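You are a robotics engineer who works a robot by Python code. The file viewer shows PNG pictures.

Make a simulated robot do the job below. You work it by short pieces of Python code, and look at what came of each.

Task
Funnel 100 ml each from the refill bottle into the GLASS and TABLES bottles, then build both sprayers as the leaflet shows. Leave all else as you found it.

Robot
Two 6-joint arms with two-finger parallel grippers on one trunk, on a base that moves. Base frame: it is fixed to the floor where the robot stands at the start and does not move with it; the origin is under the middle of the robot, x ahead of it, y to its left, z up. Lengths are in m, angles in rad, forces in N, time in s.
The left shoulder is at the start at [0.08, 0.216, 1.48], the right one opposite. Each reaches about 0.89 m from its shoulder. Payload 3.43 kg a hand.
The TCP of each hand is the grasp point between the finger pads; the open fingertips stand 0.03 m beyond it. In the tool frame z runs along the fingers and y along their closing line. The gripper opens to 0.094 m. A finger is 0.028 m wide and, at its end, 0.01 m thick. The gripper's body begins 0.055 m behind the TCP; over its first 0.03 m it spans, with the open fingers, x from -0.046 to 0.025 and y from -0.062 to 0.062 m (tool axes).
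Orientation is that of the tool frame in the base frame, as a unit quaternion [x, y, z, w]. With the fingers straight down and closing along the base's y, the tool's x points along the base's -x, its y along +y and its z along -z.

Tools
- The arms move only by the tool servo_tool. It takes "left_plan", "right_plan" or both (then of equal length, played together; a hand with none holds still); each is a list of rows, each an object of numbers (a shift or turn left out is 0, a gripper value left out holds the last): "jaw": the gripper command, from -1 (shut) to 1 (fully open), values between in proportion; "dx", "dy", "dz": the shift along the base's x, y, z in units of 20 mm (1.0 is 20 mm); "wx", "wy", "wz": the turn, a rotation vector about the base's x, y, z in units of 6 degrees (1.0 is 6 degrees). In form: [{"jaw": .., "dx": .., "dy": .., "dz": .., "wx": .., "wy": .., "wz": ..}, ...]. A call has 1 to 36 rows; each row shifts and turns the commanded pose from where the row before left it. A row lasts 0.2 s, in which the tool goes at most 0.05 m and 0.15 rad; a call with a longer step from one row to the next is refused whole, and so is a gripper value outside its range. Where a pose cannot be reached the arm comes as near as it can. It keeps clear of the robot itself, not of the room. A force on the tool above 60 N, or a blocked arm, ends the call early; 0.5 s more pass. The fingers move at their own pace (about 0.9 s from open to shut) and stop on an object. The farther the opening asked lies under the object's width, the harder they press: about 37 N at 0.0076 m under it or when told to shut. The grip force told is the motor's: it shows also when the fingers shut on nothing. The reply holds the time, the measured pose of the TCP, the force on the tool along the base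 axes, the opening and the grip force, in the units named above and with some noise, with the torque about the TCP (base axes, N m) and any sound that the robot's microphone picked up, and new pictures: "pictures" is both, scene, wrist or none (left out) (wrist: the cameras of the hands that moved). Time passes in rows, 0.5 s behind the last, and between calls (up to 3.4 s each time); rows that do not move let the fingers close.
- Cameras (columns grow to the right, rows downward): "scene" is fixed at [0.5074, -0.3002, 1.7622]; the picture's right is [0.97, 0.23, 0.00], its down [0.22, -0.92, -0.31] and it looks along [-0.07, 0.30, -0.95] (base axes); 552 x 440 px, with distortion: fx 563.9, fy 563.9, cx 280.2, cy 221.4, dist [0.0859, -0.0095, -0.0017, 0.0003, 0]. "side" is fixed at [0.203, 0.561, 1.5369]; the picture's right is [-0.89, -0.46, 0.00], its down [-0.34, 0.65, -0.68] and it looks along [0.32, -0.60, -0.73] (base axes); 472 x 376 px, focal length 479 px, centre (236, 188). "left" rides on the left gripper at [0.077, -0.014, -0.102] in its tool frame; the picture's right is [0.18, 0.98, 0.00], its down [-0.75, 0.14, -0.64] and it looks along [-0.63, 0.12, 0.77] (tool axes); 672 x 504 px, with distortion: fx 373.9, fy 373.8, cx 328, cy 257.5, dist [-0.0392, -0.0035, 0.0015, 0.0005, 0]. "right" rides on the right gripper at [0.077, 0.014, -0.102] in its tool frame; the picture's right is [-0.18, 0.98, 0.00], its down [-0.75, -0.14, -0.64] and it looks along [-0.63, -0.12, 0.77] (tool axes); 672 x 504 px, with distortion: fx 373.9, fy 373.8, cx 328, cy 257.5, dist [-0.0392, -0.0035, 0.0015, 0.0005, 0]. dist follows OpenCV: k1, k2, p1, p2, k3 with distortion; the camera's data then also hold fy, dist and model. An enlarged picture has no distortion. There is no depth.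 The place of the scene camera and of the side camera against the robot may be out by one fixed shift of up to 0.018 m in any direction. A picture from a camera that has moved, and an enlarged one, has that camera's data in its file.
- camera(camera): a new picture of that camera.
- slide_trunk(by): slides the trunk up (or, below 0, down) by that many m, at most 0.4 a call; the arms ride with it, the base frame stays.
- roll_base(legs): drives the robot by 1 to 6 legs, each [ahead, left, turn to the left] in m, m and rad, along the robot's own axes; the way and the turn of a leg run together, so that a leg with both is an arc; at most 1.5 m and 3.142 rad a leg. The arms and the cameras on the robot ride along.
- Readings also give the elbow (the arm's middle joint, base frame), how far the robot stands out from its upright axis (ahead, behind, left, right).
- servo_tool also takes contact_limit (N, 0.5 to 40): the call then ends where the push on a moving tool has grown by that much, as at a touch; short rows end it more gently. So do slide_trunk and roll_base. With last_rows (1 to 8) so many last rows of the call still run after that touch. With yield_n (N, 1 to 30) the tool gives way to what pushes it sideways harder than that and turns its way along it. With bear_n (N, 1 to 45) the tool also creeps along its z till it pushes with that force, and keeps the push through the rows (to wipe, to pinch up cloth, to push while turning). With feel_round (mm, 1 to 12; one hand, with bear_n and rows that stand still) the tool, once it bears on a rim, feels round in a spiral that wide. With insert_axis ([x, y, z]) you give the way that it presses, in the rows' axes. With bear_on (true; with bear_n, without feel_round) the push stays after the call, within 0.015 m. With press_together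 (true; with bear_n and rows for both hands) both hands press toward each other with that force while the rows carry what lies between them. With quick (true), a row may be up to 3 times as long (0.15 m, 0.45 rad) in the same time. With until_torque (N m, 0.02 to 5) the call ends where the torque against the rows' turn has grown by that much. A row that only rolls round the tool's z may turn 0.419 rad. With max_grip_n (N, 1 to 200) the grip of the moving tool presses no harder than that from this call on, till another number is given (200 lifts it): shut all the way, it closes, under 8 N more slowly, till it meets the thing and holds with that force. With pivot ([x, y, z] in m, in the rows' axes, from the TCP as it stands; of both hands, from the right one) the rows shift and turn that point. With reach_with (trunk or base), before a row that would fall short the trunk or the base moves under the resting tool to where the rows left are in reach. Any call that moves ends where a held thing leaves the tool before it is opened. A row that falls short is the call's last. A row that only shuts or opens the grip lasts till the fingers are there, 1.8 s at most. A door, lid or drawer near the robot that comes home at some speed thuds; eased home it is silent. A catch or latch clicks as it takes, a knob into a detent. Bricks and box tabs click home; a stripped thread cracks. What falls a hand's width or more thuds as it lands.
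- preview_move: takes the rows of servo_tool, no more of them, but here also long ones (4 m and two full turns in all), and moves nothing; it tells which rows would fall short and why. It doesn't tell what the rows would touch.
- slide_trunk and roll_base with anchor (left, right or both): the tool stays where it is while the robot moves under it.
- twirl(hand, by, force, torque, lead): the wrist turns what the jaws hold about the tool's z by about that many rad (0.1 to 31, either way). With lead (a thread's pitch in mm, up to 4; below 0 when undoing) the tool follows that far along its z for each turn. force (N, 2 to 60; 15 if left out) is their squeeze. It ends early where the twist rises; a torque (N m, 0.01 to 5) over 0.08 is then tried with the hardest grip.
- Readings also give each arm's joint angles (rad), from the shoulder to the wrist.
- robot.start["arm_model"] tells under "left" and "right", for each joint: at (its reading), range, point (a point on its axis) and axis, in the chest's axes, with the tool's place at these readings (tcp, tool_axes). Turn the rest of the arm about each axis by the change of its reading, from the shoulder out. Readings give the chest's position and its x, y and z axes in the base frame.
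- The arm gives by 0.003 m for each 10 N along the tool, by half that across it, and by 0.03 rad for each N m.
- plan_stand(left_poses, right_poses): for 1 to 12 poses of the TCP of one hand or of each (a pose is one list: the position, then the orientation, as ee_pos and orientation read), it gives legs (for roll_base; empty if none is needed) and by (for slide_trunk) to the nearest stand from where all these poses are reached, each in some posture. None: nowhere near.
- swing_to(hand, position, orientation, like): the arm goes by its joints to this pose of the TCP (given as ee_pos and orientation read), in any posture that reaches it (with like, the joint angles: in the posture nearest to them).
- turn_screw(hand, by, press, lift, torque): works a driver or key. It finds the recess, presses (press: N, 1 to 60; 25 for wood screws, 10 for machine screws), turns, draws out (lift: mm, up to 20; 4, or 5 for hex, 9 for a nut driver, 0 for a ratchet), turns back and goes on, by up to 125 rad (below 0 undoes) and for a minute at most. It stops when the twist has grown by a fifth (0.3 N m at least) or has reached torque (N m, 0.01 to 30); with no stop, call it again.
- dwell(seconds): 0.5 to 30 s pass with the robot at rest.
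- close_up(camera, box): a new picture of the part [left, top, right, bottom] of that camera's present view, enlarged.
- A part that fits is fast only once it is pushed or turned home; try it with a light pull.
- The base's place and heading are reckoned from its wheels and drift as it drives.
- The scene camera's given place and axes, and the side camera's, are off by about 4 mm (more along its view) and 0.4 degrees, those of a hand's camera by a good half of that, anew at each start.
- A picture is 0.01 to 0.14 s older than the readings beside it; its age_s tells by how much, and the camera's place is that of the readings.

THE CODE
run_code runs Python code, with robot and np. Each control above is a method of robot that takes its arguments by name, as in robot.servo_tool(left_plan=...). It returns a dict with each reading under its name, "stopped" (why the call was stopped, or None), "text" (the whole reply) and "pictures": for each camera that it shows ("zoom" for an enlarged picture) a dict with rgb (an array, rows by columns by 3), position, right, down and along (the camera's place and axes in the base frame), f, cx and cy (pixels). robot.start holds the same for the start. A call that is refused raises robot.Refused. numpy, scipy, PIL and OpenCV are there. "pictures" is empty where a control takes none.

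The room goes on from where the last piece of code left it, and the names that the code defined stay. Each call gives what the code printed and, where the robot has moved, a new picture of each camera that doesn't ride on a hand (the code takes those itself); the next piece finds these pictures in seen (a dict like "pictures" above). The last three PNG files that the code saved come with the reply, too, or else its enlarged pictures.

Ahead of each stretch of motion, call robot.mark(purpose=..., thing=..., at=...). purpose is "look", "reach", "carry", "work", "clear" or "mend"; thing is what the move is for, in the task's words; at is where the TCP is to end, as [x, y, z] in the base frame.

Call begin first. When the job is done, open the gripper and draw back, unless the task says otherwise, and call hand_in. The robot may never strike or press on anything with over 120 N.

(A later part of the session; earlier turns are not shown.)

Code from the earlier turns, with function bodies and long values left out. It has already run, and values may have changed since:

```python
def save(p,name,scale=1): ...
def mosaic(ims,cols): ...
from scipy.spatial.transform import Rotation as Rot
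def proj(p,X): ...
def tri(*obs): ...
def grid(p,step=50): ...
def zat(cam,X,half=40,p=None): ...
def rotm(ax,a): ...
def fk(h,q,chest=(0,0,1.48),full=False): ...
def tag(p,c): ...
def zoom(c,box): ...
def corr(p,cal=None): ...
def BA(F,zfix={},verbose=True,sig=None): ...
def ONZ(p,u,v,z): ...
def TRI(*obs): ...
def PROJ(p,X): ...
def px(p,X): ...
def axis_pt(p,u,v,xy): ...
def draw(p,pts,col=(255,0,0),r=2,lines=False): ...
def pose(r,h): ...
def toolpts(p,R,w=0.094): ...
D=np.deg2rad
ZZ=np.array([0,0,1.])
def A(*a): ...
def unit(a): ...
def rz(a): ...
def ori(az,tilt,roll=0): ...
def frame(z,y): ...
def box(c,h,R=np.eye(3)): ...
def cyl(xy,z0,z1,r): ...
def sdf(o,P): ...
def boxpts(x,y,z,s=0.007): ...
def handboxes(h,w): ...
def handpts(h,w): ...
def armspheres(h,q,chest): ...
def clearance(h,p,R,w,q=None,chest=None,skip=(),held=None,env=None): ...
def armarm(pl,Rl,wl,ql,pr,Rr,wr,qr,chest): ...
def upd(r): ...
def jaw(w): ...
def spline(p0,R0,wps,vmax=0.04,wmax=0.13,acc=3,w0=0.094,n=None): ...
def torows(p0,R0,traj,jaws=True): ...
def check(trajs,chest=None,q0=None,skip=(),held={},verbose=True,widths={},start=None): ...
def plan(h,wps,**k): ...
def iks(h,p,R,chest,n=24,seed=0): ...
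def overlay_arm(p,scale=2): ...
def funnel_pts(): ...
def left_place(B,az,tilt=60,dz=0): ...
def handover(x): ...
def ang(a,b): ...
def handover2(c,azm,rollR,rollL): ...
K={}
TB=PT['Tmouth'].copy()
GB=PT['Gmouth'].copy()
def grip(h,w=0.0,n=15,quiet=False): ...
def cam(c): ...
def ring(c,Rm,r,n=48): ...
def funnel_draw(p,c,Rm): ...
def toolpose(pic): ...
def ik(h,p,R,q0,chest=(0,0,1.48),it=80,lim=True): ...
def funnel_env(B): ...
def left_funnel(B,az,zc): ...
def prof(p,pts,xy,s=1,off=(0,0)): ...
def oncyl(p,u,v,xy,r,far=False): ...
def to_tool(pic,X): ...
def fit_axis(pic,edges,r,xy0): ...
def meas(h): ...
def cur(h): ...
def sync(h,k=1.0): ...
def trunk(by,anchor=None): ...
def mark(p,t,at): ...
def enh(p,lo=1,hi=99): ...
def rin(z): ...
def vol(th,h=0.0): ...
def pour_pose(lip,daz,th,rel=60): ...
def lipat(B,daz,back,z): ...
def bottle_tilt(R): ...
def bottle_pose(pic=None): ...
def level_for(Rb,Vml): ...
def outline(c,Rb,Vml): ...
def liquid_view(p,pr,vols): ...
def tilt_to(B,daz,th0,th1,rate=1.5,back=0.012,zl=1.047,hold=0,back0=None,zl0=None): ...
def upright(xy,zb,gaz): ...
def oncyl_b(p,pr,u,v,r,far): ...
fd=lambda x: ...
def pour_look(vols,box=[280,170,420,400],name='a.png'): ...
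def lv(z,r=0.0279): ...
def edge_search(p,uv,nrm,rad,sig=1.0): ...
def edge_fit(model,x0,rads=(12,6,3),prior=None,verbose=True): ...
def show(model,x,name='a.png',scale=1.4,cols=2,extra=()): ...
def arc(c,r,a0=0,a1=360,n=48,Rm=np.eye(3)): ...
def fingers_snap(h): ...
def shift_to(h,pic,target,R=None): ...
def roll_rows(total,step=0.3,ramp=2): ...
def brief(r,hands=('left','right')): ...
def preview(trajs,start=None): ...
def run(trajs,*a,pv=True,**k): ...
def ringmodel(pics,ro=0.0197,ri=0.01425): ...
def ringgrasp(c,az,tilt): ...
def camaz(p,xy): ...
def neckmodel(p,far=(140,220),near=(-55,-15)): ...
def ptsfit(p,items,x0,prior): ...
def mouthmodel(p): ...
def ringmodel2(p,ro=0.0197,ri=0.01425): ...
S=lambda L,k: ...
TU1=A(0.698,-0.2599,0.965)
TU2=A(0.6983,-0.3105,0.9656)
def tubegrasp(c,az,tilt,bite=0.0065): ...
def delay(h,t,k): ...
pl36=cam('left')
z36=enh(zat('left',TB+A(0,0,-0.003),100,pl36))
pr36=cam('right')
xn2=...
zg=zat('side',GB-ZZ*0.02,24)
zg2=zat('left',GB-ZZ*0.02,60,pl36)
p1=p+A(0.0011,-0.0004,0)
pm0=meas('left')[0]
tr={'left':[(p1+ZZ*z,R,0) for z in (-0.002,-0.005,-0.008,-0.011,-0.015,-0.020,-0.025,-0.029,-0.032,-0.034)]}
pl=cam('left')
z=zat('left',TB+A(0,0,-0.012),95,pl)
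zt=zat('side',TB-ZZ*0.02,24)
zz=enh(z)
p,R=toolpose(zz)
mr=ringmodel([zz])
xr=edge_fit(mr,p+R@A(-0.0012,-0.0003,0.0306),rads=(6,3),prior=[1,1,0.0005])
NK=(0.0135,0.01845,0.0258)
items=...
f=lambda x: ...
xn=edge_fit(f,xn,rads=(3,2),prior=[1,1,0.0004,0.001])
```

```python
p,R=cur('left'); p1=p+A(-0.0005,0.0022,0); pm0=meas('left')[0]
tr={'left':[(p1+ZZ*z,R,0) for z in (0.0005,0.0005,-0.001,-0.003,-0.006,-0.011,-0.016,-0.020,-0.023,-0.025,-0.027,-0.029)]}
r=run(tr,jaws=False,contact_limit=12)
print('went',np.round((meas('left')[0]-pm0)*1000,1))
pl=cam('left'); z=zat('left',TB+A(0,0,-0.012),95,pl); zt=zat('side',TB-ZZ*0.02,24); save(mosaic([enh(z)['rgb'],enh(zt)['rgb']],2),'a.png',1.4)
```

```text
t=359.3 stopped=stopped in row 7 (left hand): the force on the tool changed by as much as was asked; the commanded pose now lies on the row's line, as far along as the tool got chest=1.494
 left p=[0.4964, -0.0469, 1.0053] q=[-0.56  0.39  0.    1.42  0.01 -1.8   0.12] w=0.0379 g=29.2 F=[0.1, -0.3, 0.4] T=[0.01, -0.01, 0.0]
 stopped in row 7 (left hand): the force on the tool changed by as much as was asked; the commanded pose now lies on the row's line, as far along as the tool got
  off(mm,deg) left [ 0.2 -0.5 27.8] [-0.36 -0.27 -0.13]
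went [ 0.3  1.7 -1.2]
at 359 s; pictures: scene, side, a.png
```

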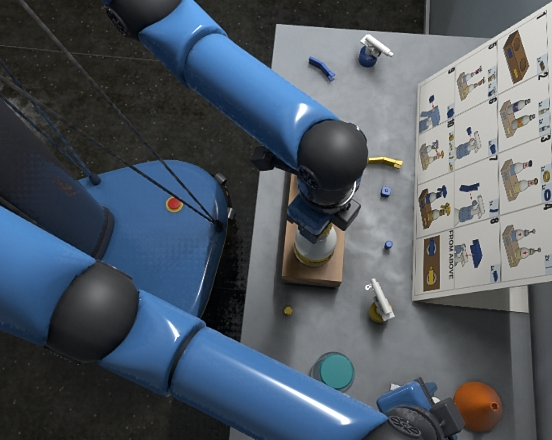

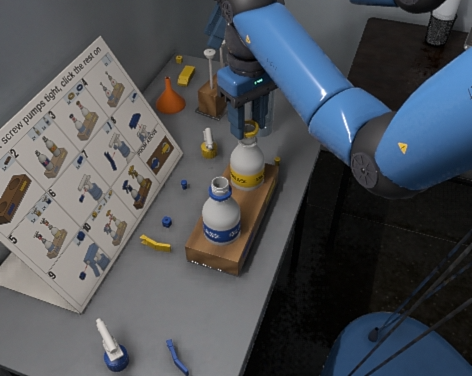

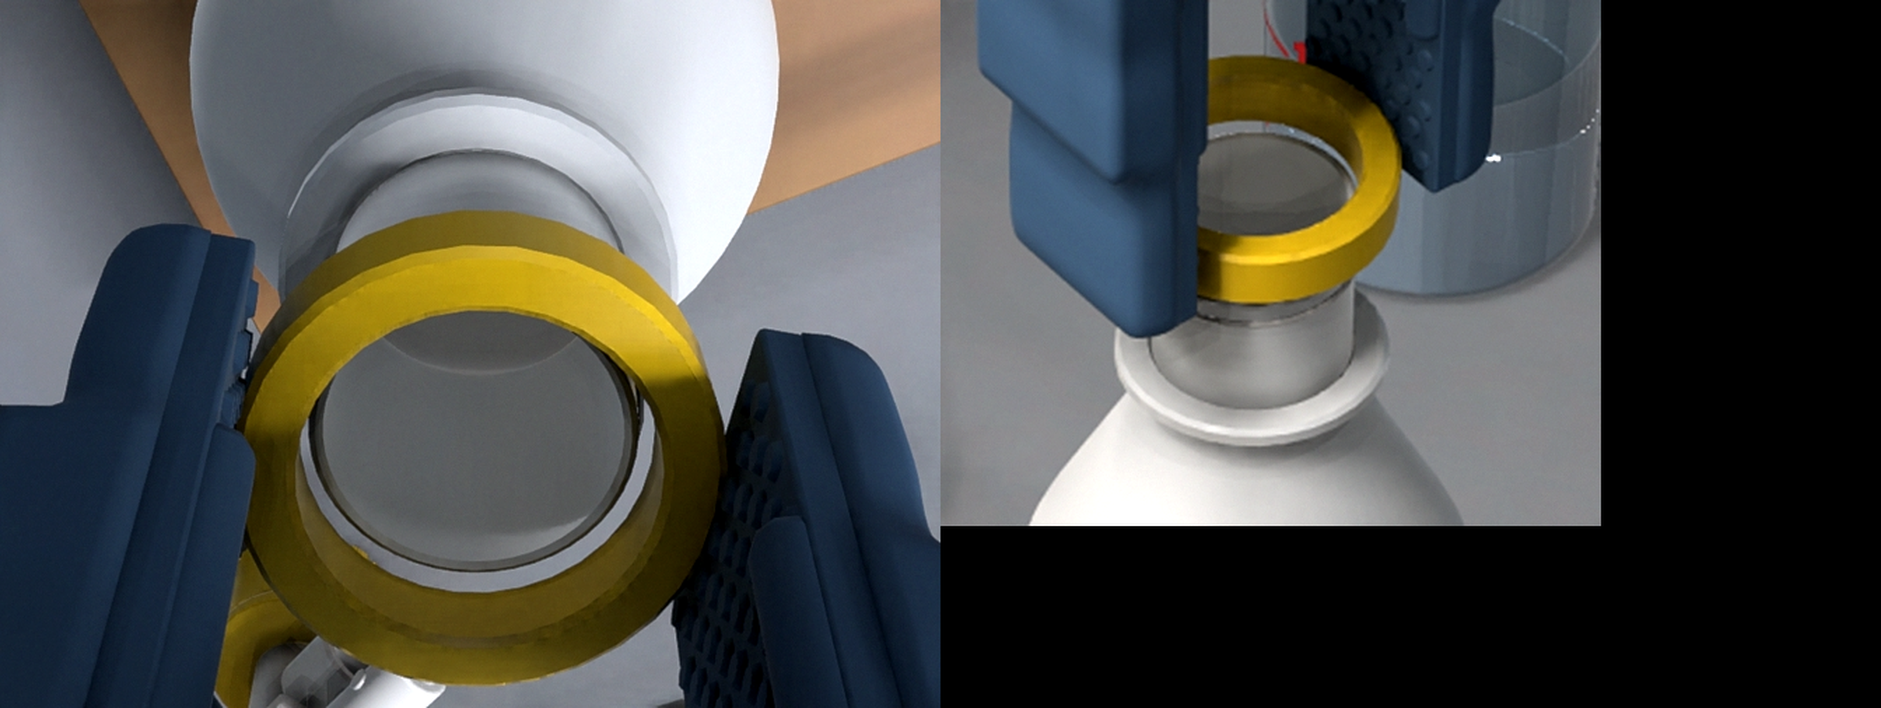

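```python
zz=enh(z); p,R=toolpose(zz)
def ringfull(p,ro=0.0197,ri=0.01425,h=0.0075,ch=0.0007):
    def m(x):
        c=A(*x[:3]); a=camaz(p,c); Rm=Rot.from_rotvec([x[3],x[4],0]).as_matrix(); n=Rm[:,2]
        return [(p,arc(c+n*(h-ch),ro,a+110,a+250,Rm=Rm)),(p,arc(c+n*ch,ro,a-60,a+60,Rm=Rm)),(p,arc(c+n*(h-ch),ri,a-55,a+55,Rm=Rm)),(p,arc(c+n*ch,ri,a+125,a+235,Rm=Rm)),(p,arc(c+n*(h-ch),ro,a-55,a+55,Rm=Rm))]
    return m
mr=ringfull(zz); xr=edge_fit(mr,np.r_[p+R@A(-0.0012,-0.0003,0.0306),0,0],rads=(5,3,2),prior=[1,1,0.0005,0.1,0.1]); print('ring tool',to_tool(zz,xr[:3]),np.rad2deg(xr[3:]))
items=[(lambda x:arc(x[:3],NK[0],n=200),S([(314,430),(333,497),(400,553),(475,572),(560,552),(625,490),(640,420)],1/1.4)),
       (lambda x:arc(x[:3]-ZZ*x[3],NK[0],n=200),S([(345,228),(400,168),(480,149),(560,168),(610,222)],1/1.4))]
xn=ptsfit(zz,items,np.r_[xr[:3]-ZZ*0.000,0.0255],[1,1,0.0003,0.001])
xn=edge_fit(f,xn,rads=(3,2),prior=[1,1,0.0002,0.001])
print('neck-ring',np.round((xn[:3]-xr[:3])*1000,2), cur('left')[0])
save(draw(zz,np.vstack([P for _,P in f(xn)]+[P for _,P in mr(xr)]),r=0.6),'a.png',2)
```

```text
fit [ 0.4974 -0.0499  0.9722 -0.0212 -0.0631] median px 0.36 n 220
ring tool [-0.0019 -0.      0.031 ] [-1.2129 -3.6126]
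ptsfit [ 0.4971 -0.05    0.9724  0.0271] rms 0.79
fit [ 0.4971 -0.0503  0.9725  0.0272] median px 0.25 n 84
neck-ring [-0.31 -0.39  0.23] [ 0.4962 -0.0464  1.0053]
at 359 s; pictures: a.png
```

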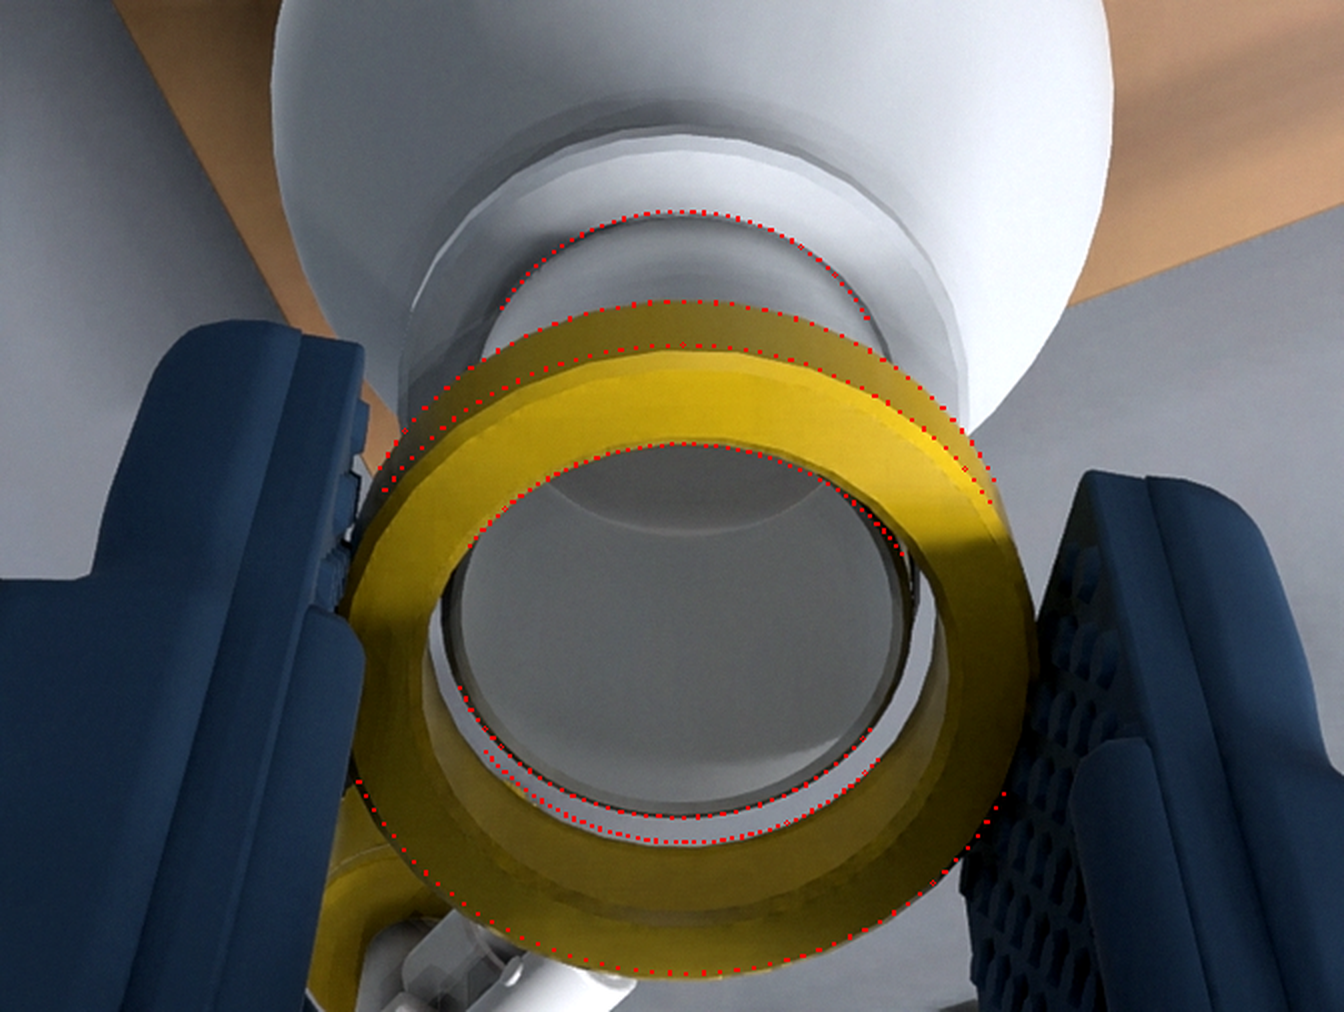

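```python
p,R=cur('left'); p1=p+A(0.0006,-0.0007,0.0003); pm0=meas('left')[0]
r=run({'left':[(p1,R,0)]},jaws=False,quiet=True,free=False)
r=upd(robot.servo_tool(left_plan=[{}]*14,bear_n=14,feel_round=2)); brief(r,['left']); sync('left')
print('went',np.round((meas('left')[0]-pm0)*1000,1))
pl=cam('left'); z=zat('left',TB+A(0,0,-0.012),95,pl); zt=zat('side',TB-ZZ*0.02,24); save(mosaic([enh(z)['rgb'],enh(zt)['rgb']],2),'a.png',1.4)
```

```text
t=378.3 stopped=None chest=1.493
 left p=[0.4961, -0.0467, 0.9809] q=[-0.56  0.39  0.    1.34  0.   -1.72  0.13] w=0.0379 g=29.2 F=[-0.2, -0.2, 9.5] mean=[0.07, -0.05, 7.23] T=[0.17, 0.02, -0.06]
 the left tool went since the first touch: [-0.0002, 0.0006, -0.0006]
went [ -0.3   0.2 -24.4]
at 378 s; pictures: scene, side, a.png
```

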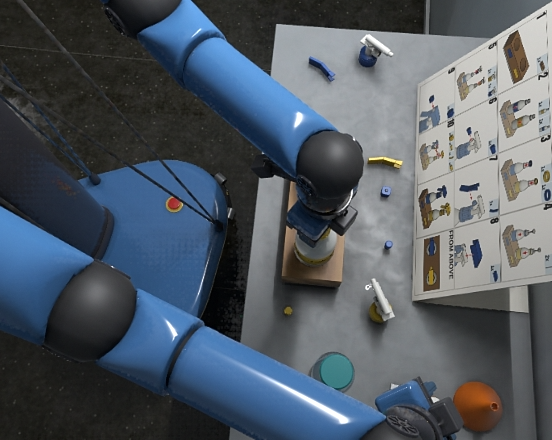

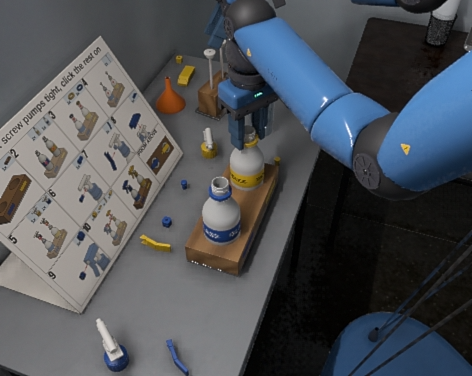

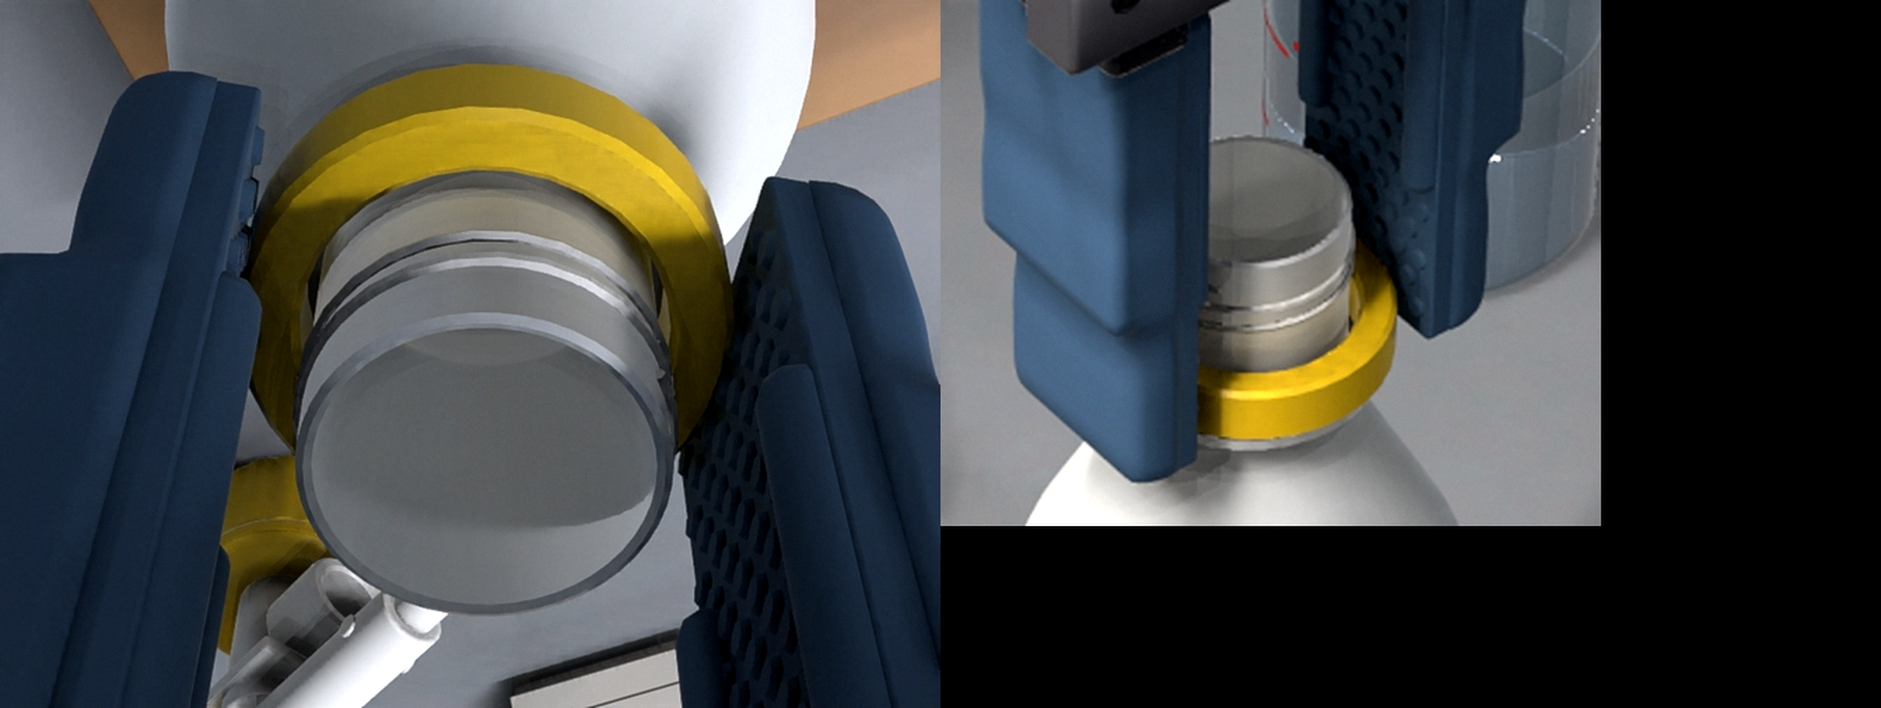

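```python
p,R=cur('left'); pm0=meas('left')[0]
rows=[{'dz':-0.1}]*6
r=upd(robot.servo_tool(left_plan=rows,contact_limit=22)); brief(r,['left']); sync('left')
print('went',np.round((meas('left')[0]-pm0)*1000,1))
pl=cam('left'); z=zat('left',TB+A(0,0,-0.012),95,pl); zt=zat('side',TB-ZZ*0.02,24); save(mosaic([enh(z)['rgb'],enh(zt)['rgb']],2),'a.png',1.4)
```

```text
t=379.8 stopped=None chest=1.492
 left p=[0.4982, -0.0468, 0.9764] q=[-0.56  0.4   0.    1.31  0.   -1.7   0.12] w=0.0382 g=29.0 F=[0.0, 1.9, 20.1] T=[0.06, 0.02, 0.04]
went [ 2.1 -0.1 -4.5]
at 380 s; pictures: scene, side, a.png
```

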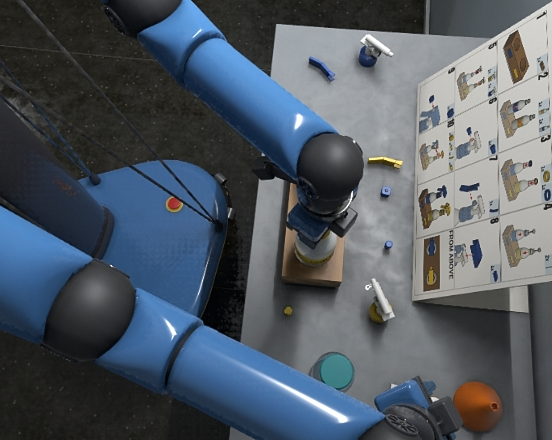

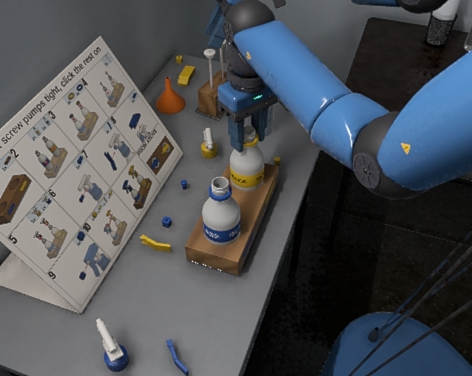

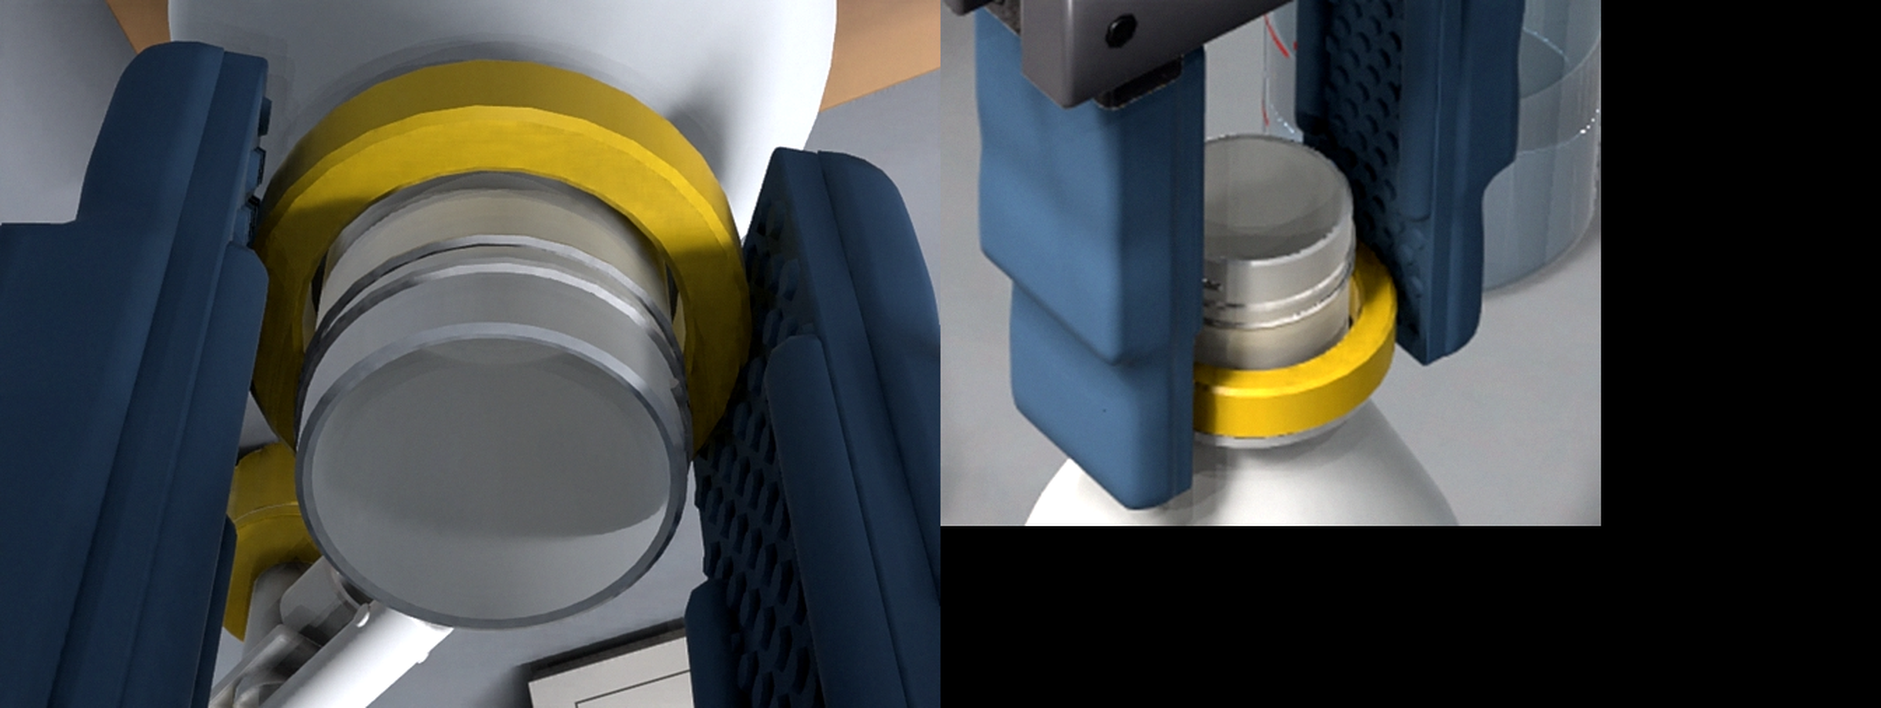

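```python
pr37=cam('right'); t1=enh(zat('right',TU1-ZZ*0.004,56,pr37)); t2=enh(zat('right',TU2-ZZ*0.004,56,pr37))
ps=cam('scene'); sb=enh(zat('scene',A(0.535,0.355,0.84),46,ps)); db=enh(zat('side',A(0.535,0.355,0.84),42))
save(mosaic([grid(draw(t1,arc(TU1,0.01275),r=0.6)),grid(draw(t2,arc(TU2,0.01275),r=0.6))],2),'a.png',1.45)
save(mosaic([grid(sb),grid(db)],2),'b.png',1.75)
save(mosaic([grid(enh(K['r35_pump'])),grid(enh(K['l32_pump']))],2),'c.png',1.45)
K['s37_pump']=sb; K['d37_pump']=db
```

```text
at 380 s; pictures: a.png, b.png, c.png
```

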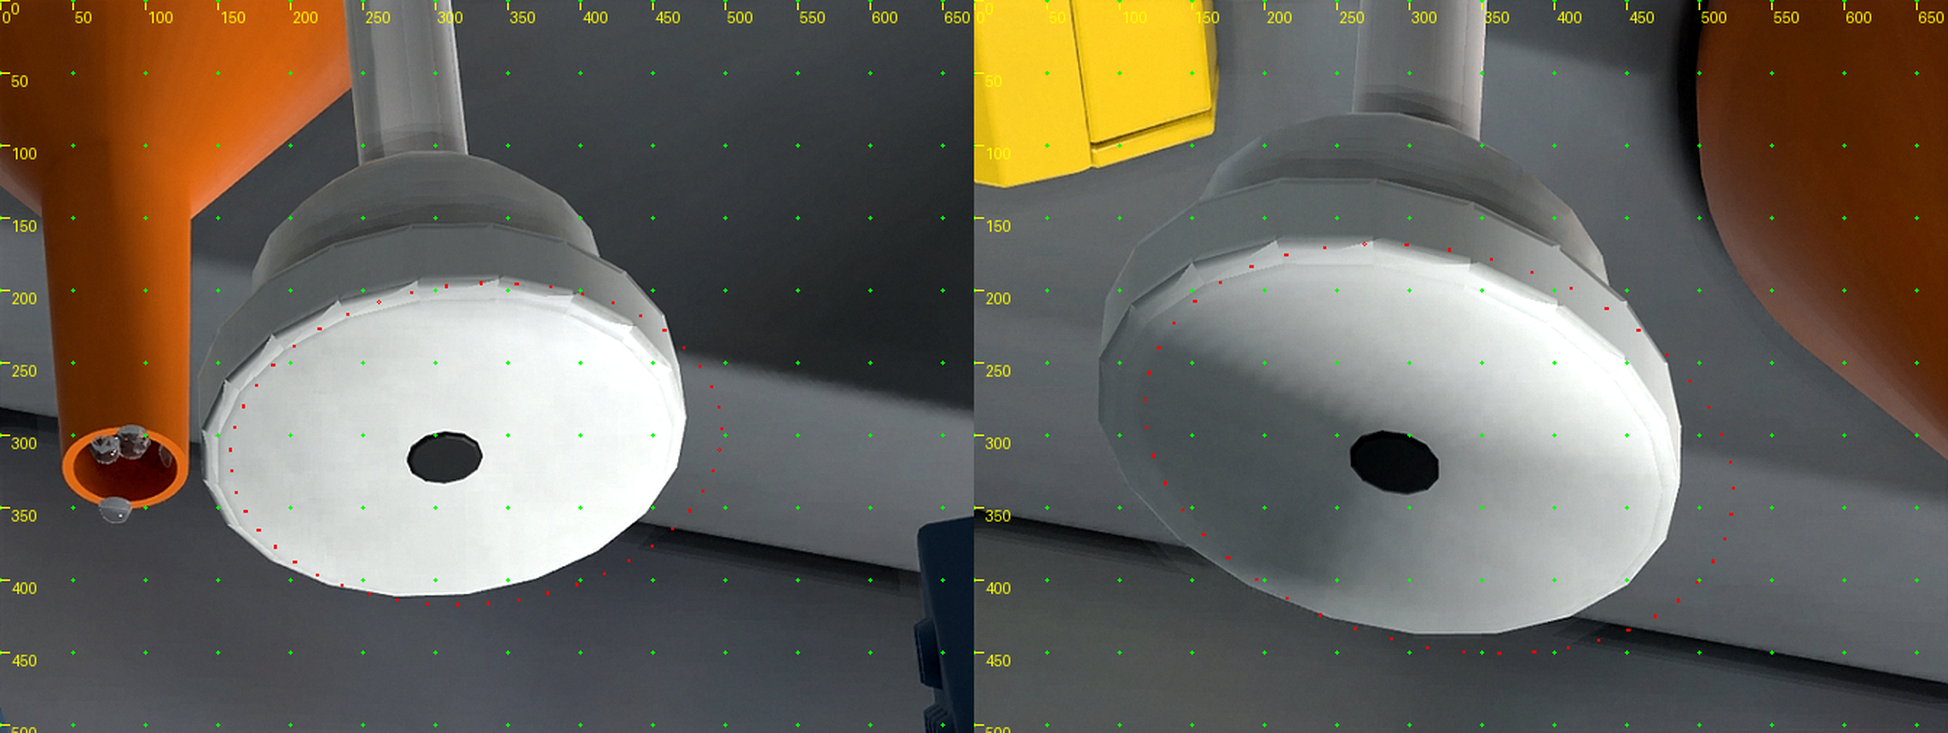

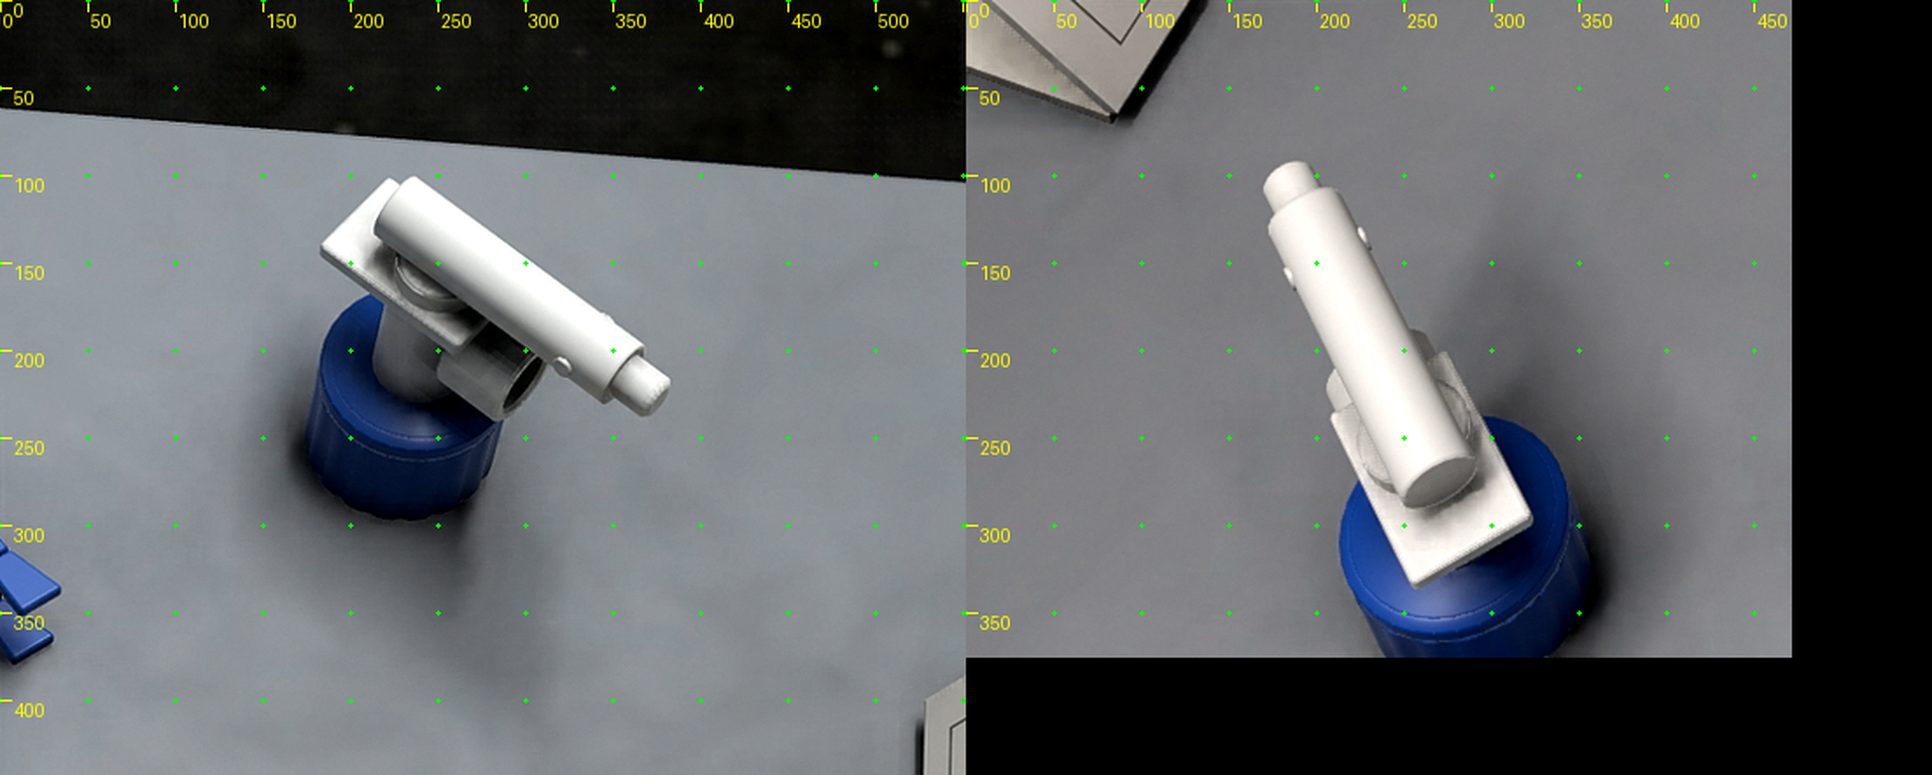

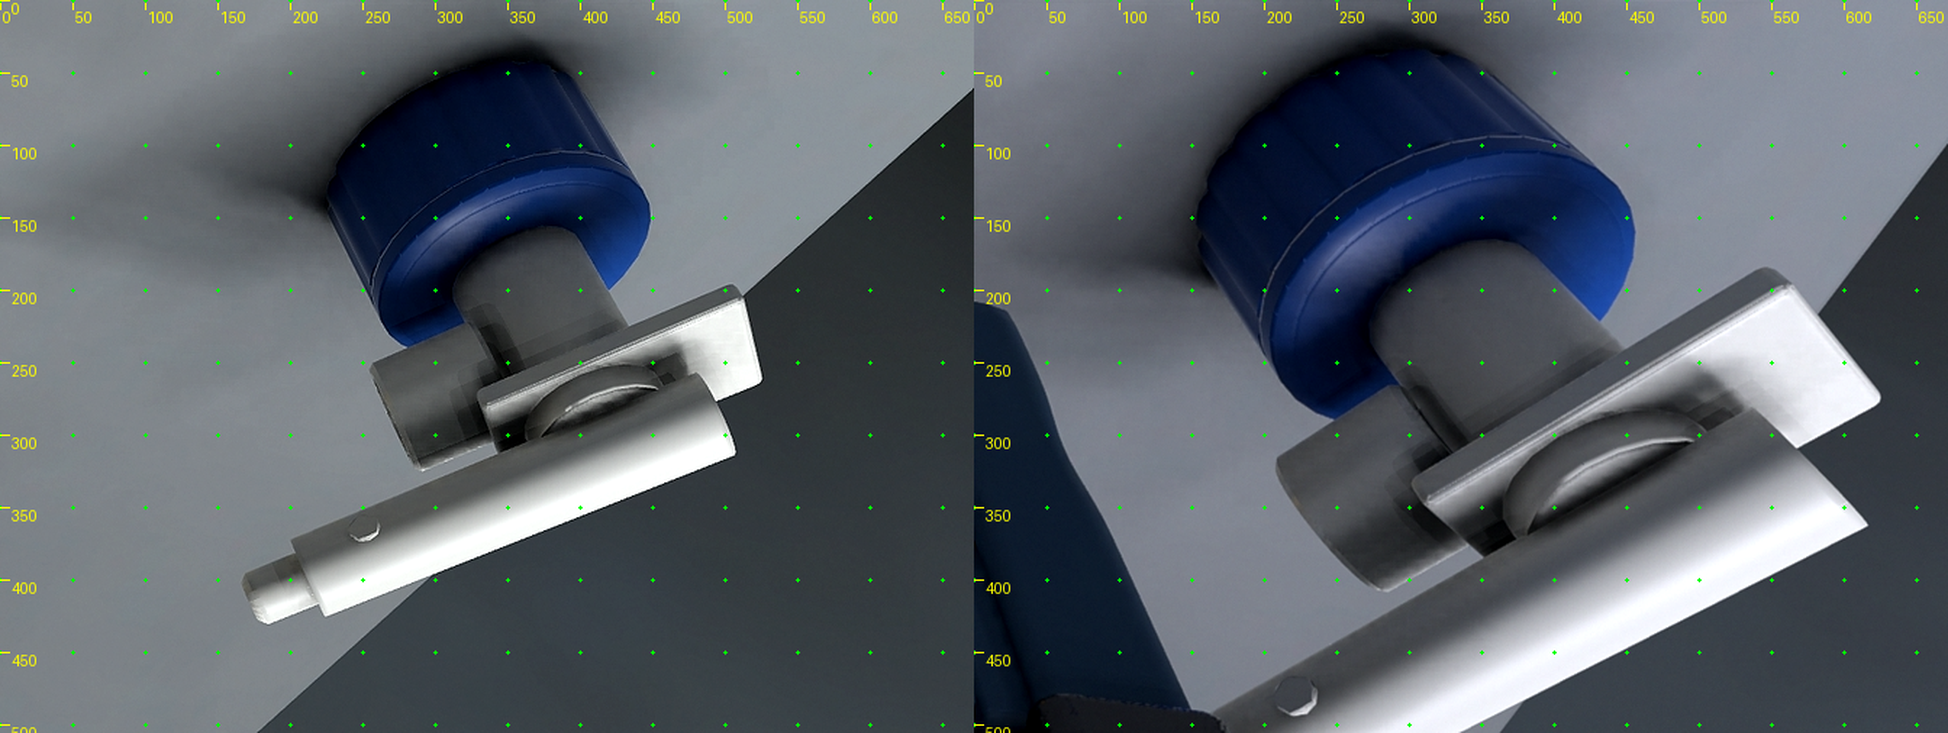

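```python
from scipy.spatial import ConvexHull
def CY(a,b,r,ends=(1,1),sil=True): return dict(t='cy',a=A(*a),b=A(*b),r=r,ends=ends,sil=sil)
def PR(poly,y0,y1,edges=True):
    "prism: polygon in (x,z), extruded along y"
    P=np.array(poly,float); n=len(P); Vv=np.array([[x,y,z] for y in (y0,y1) for x,z in P])
    E=[(i,(i+1)%n) for i in range(n)]+[(n+i,n+(i+1)%n) for i in range(n)]+[(i,n+i) for i in range(n)]
    return dict(t='po',V=Vv,E=E if edges else [])
def BXS(x0,x1,y0,y1,z0,z1,edges=True): return PR([(x0,z0),(x1,z0),(x1,z1),(x0,z1)],y0,y1,edges)
def place(shapes,p,R):
    out=[]
    for s in shapes:
        s=dict(s)
        if s['t']=='cy': s['a']=p+R@s['a']; s['b']=p+R@s['b']
        else: s['V']=p+s['V']@R.T
        out.append(s)
    return out
def edges_of(shapes,o,n=36,m=10):
    Ps=[];Ts=[]
    for s in shapes:
        if s['t']=='cy':
            ax=unit(s['b']-s['a']); w=o-s['a']; w=w-(w@ax)*ax; d=np.linalg.norm(w); e1=w/d; e2=np.cross(ax,e1); r=s['r']
            an=(np.arange(n)+0.5)*2*np.pi/n; C=np.cos(an)[:,None]*e1+np.sin(an)[:,None]*e2; T=-np.sin(an)[:,None]*e1+np.cos(an)[:,None]*e2
            for k,c in enumerate((s['a'],s['b'])):
                if s['ends'][k]: Ps.append(c+r*C); Ts.append(T)
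            if s['sil']:
                ca=min(0.999,r/d); sa=np.sqrt(1-ca*ca); t=np.linspace(0.08,0.92,m)[:,None]
                for sg in(-1,1): Ps.append(s['a']+t*(s['b']-s['a'])+r*(ca*e1+sg*sa*e2)); Ts.append(np.tile(ax,(m,1)))
        else:
            for i,j in s['E']:
                a,b=s['V'][i],s['V'][j]; t=np.linspace(0.15,0.85,6)[:,None]; Ps.append(a+t*(b-a)); Ts.append(np.tile(unit(b-a),(6,1)))
    return np.vstack(Ps),np.vstack(Ts)
def hidden(P,o,shapes,eps=0.00012):
    Dv=o-P; L=np.linalg.norm(Dv,axis=1); Dv=Dv/L[:,None]; H=np.zeros(len(P),bool)
    for s in shapes:
        t0=np.zeros(len(P)); t1=L.copy()
        if s['t']=='cy':
            ax=s['b']-s['a']; ln=np.linalg.norm(ax); ax=ax/ln; eq=[np.r_[ax,-ax@s['b']],np.r_[-ax,ax@s['a']]]
            w=P-s['a']; w=w-np.outer(w@ax,ax); d=Dv-np.outer(Dv@ax,ax); a=(d*d).sum(1)+1e-12; b=(w*d).sum(1); c=(w*w).sum(1)-(s['r']-eps)**2
            q=b*b-a*c; sq=np.sqrt(np.maximum(q,0)); t0=np.maximum(t0,(-b-sq)/a); t1=np.minimum(t1,(-b+sq)/a); t1[q<0]=-1
        else: eq=ConvexHull(s['V']).equations
        for e in eq:
            f=P@e[:3]+e[3]+eps; g=Dv@e[:3]; g=np.where(np.abs(g)<1e-9,1e-9,g); t=-f/g
            t1=np.where(g>0,np.minimum(t1,t),t1); t0=np.where(g<0,np.maximum(t0,t),t0)
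        H|=t1>t0
    return H
def handshapes(p,R,w):
    S_=[]
    for sg in(-1,1):
        a,b=sorted((sg*w/2,sg*(w/2+0.0105))); S_.append(BXS(-.0145,.0145,a,b,0.0,0.0305,False))
        a,b=sorted((sg*(w/2-0.0025),sg*(w/2+0.017))); S_.append(BXS(-.0145,.0145,a,b,-0.058,0.008,False))
    S_.append(BXS(-.025,.0255,-.056,.056,-.125,-.054,False))
    return place(S_,p,R)
def visible(pic,shapes,occ=()):
    o=corr(pic)['position']; P,T=edges_of(shapes,o); uv=PROJ(pic,P); H,W=pic['rgb'].shape[:2]
    ok=(uv[:,0]>6)&(uv[:,0]<W-6)&(uv[:,1]>6)&(uv[:,1]<H-6)&~hidden(P,o,list(shapes)+list(occ))
    return P,T,uv,ok
def mfit(pics,fn,x0,prior,rads=(8,4,2),occ=None,verbose=True,start=None):
    "fn(x,i)->shapes seen in picture i"
    x0=np.array(x0,float); x=x0.copy() if start is None else np.array(start,float); prior=np.array(prior,float); fr=prior>0
    for rad in rads:
        obs=[]
        for i,p in enumerate(pics):
            P,T,uv,ok=visible(p,fn(x,i),occ[i] if occ else ()); tg=PROJ(p,P+T*1e-4)-uv; tg/=np.linalg.norm(tg,axis=1)[:,None]+1e-12; nn=np.stack([-tg[:,1],tg[:,0]],1)
            idx=np.where(ok)[0]; e,g=edge_search(p,uv[idx],nn[idx],rad); obs.append((idx[g],e[g],nn[idx][g],corr(p)))
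        def res(y):
            xx=x.copy(); xx[fr]=y; r=[]
            for i,(idx,e,nn,cp) in enumerate(obs):
                P,_=edges_of(fn(xx,i),cp['position']); r.append(((proj(cp,P[idx])-e)*nn).sum(1))
            return np.concatenate(r)
        fs=max(1.0,rad/4)
        for it in range(4):
            r0=res(x[fr]); J=np.stack([(res(x[fr]+1e-6*np.eye(fr.sum())[k])-r0)/1e-6 for k in range(fr.sum())],1)
            w=0.25/(1+(r0/fs)**2); Hh=J.T@(J*w[:,None])+np.diag(1/prior[fr]**2); g=J.T@(w*r0)+(x-x0)[fr]/prior[fr]**2
            x[fr]-=np.linalg.solve(Hh,g)
    if verbose: print('mfit median px %.2f n %d'%(np.median(np.abs(r0)),len(r0)))
    return x
def mdraw(pic,shapes,occ=(),col=(255,0,0)):
    P,T,uv,ok=visible(pic,shapes,occ); return draw(pic,P[ok],col,r=0.6) if ok.any() else pic
PN='rc hc rs rb zb xb xp0 xp1 wp zp tp ra za xa0 xa1 rt xt xpin'.split()
PD=dict(rc=.0176,hc=.0222,rs=.0085,rb=.0075,zb=.040,xb=.021,xp0=-.021,xp1=.012,wp=.0098,zp=.0515,tp=.003,ra=.0057,za=.061,xa0=-.012,xa1=.037,rt=.0037,xt=.045,xpin=.028)
def pumpshapes(d=None):
    d=d or PD; g=type('g',(),d)
    return [CY((0,0,0),(0,0,g.hc),g.rc),CY((0,0,g.hc),(0,0,g.zp+0.0035),g.rs,ends=(0,1)),CY((0,0,g.zb),(g.xb,0,g.zb),g.rb,ends=(0,1)),BXS(g.xp0,g.xp1,-g.wp,g.wp,g.zp-g.tp,g.zp),
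            CY((g.xa0,0,g.za),(g.xa1,0,g.za),g.ra),CY((g.xa1,0,g.za),(g.xt,0,g.za),g.rt,ends=(0,1)),CY((g.xpin,-g.ra-0.0007,g.za),(g.xpin,g.ra+0.0007,g.za),0.0015,sil=False)]
PP=[K['s37_pump'],K['d37_pump'],enh(K['r35_pump']),enh(K['l32_pump']),enh(K['l30_pump'])]
# rough points first
F0={'tip':[(PP[0],655/1.75,397/1.75),(PP[2],252/1.45,600/1.45)],
    'pinR':[(PP[0],562/1.75,366/1.75),(PP[1],(1291-966)/1.75,278/1.75),(PP[2],364/1.45,530/1.45),(PP[3],(1297-974)/1.45,696/1.45),(PP[4],237/1.45,621/1.45)],
    'plRR':[(PP[0],321/1.75,248/1.75),(PP[1],(1415-966)/1.75,584/1.75),(PP[2],740/1.45,297/1.45),(PP[3],(1790-974)/1.45,287/1.45),(PP[4],675/1.45,326/1.45)],
    'plRL':[(PP[0],388/1.75,179/1.75),(PP[1],(1533-966)/1.75,519/1.75),(PP[2],762/1.45,380/1.45),(PP[3],(1881-974)/1.45,399/1.45),(PP[4],747/1.45,412/1.45)],
    'plFR':[(PP[0],456/1.75,347/1.75),(PP[1],(1332-966)/1.75,414/1.75),(PP[2],483/1.45,404/1.45),(PP[3],(1427-974)/1.45,503/1.45),(PP[4],362/1.45,478/1.45)]}
X0={k:TRI(*v) for k,v in F0.items()}
for k,v in X0.items(): print(k,np.round(v[0],4),np.round(v[1],4))
```

```text
tip [0.5566 0.3358 0.8623] [0.0012 0.0012]
pinR [0.545  0.3466 0.8542] [0.0057 0.0046 0.0005 0.002  0.0023]
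plRR [0.5    0.3737 0.8404] [0.0077 0.0069 0.0008 0.0008 0.0016]
plRL [0.4974 0.3672 0.8591] [0.0065 0.0083 0.0029 0.0018 0.0016]
plFR [0.5286 0.3571 0.8413] [0.0082 0.007  0.0008 0.0017 0.0029]
at 380 s; pictures: none, as the robot has not moved
```

```python
sd=lambda u,v:(PP[1],(u-966)/1.75,v/1.75)
F0['pinR'][1]=sd(1367,238); F0['plRR'][1]=sd(1533,519); F0['plRL'][1]=sd(1415,584); F0['plFR'][1]=sd(1448,353)
X0={k:TRI(*v) for k,v in F0.items()}
for k,v in X0.items(): print(k,np.round(v[0],4),np.round(v[1],4))
hd=X0['tip'][0]-(X0['plRR'][0]+X0['plRL'][0])/2; yaw=np.rad2deg(np.arctan2(hd[1],hd[0])); print(yaw)
c0=X0['tip'][0]-rz(yaw)@A(PD['xt'],0,PD['za']); print(c0)
def fn(x,i):
    d=dict(zip(PN,x[4:4+len(PN)])); k=4+len(PN)+3*i
    return place(pumpshapes(d),x[:3]+x[k:k+3],rz(np.rad2deg(x[3])))
x0=np.r_[c0[0],c0[1],0.80,D(yaw),[PD[k] for k in PN],np.zeros(15)]
save(mosaic([grid(mdraw(p,fn(x0,i))) for i,p in enumerate(PP)],3),'a.png',0.98)
```

```text
tip [0.5566 0.3358 0.8623] [0.0012 0.0012]
pinR [0.5401 0.3402 0.8596] [0.0014 0.001  0.0014 0.001  0.0003]
plRR [0.4942 0.3622 0.8499] [0.0011 0.0013 0.0015 0.001  0.0001]
plRL [0.5033 0.3788 0.8502] [0.0013 0.0009 0.0015 0.001  0.0001]
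plFR [0.5216 0.3468 0.8504] [0.0013 0.0012 0.0013 0.001  0.0003]
-30.955715066540293
[0.5181 0.3589 0.8013]
at 380 s; pictures: a.png
```

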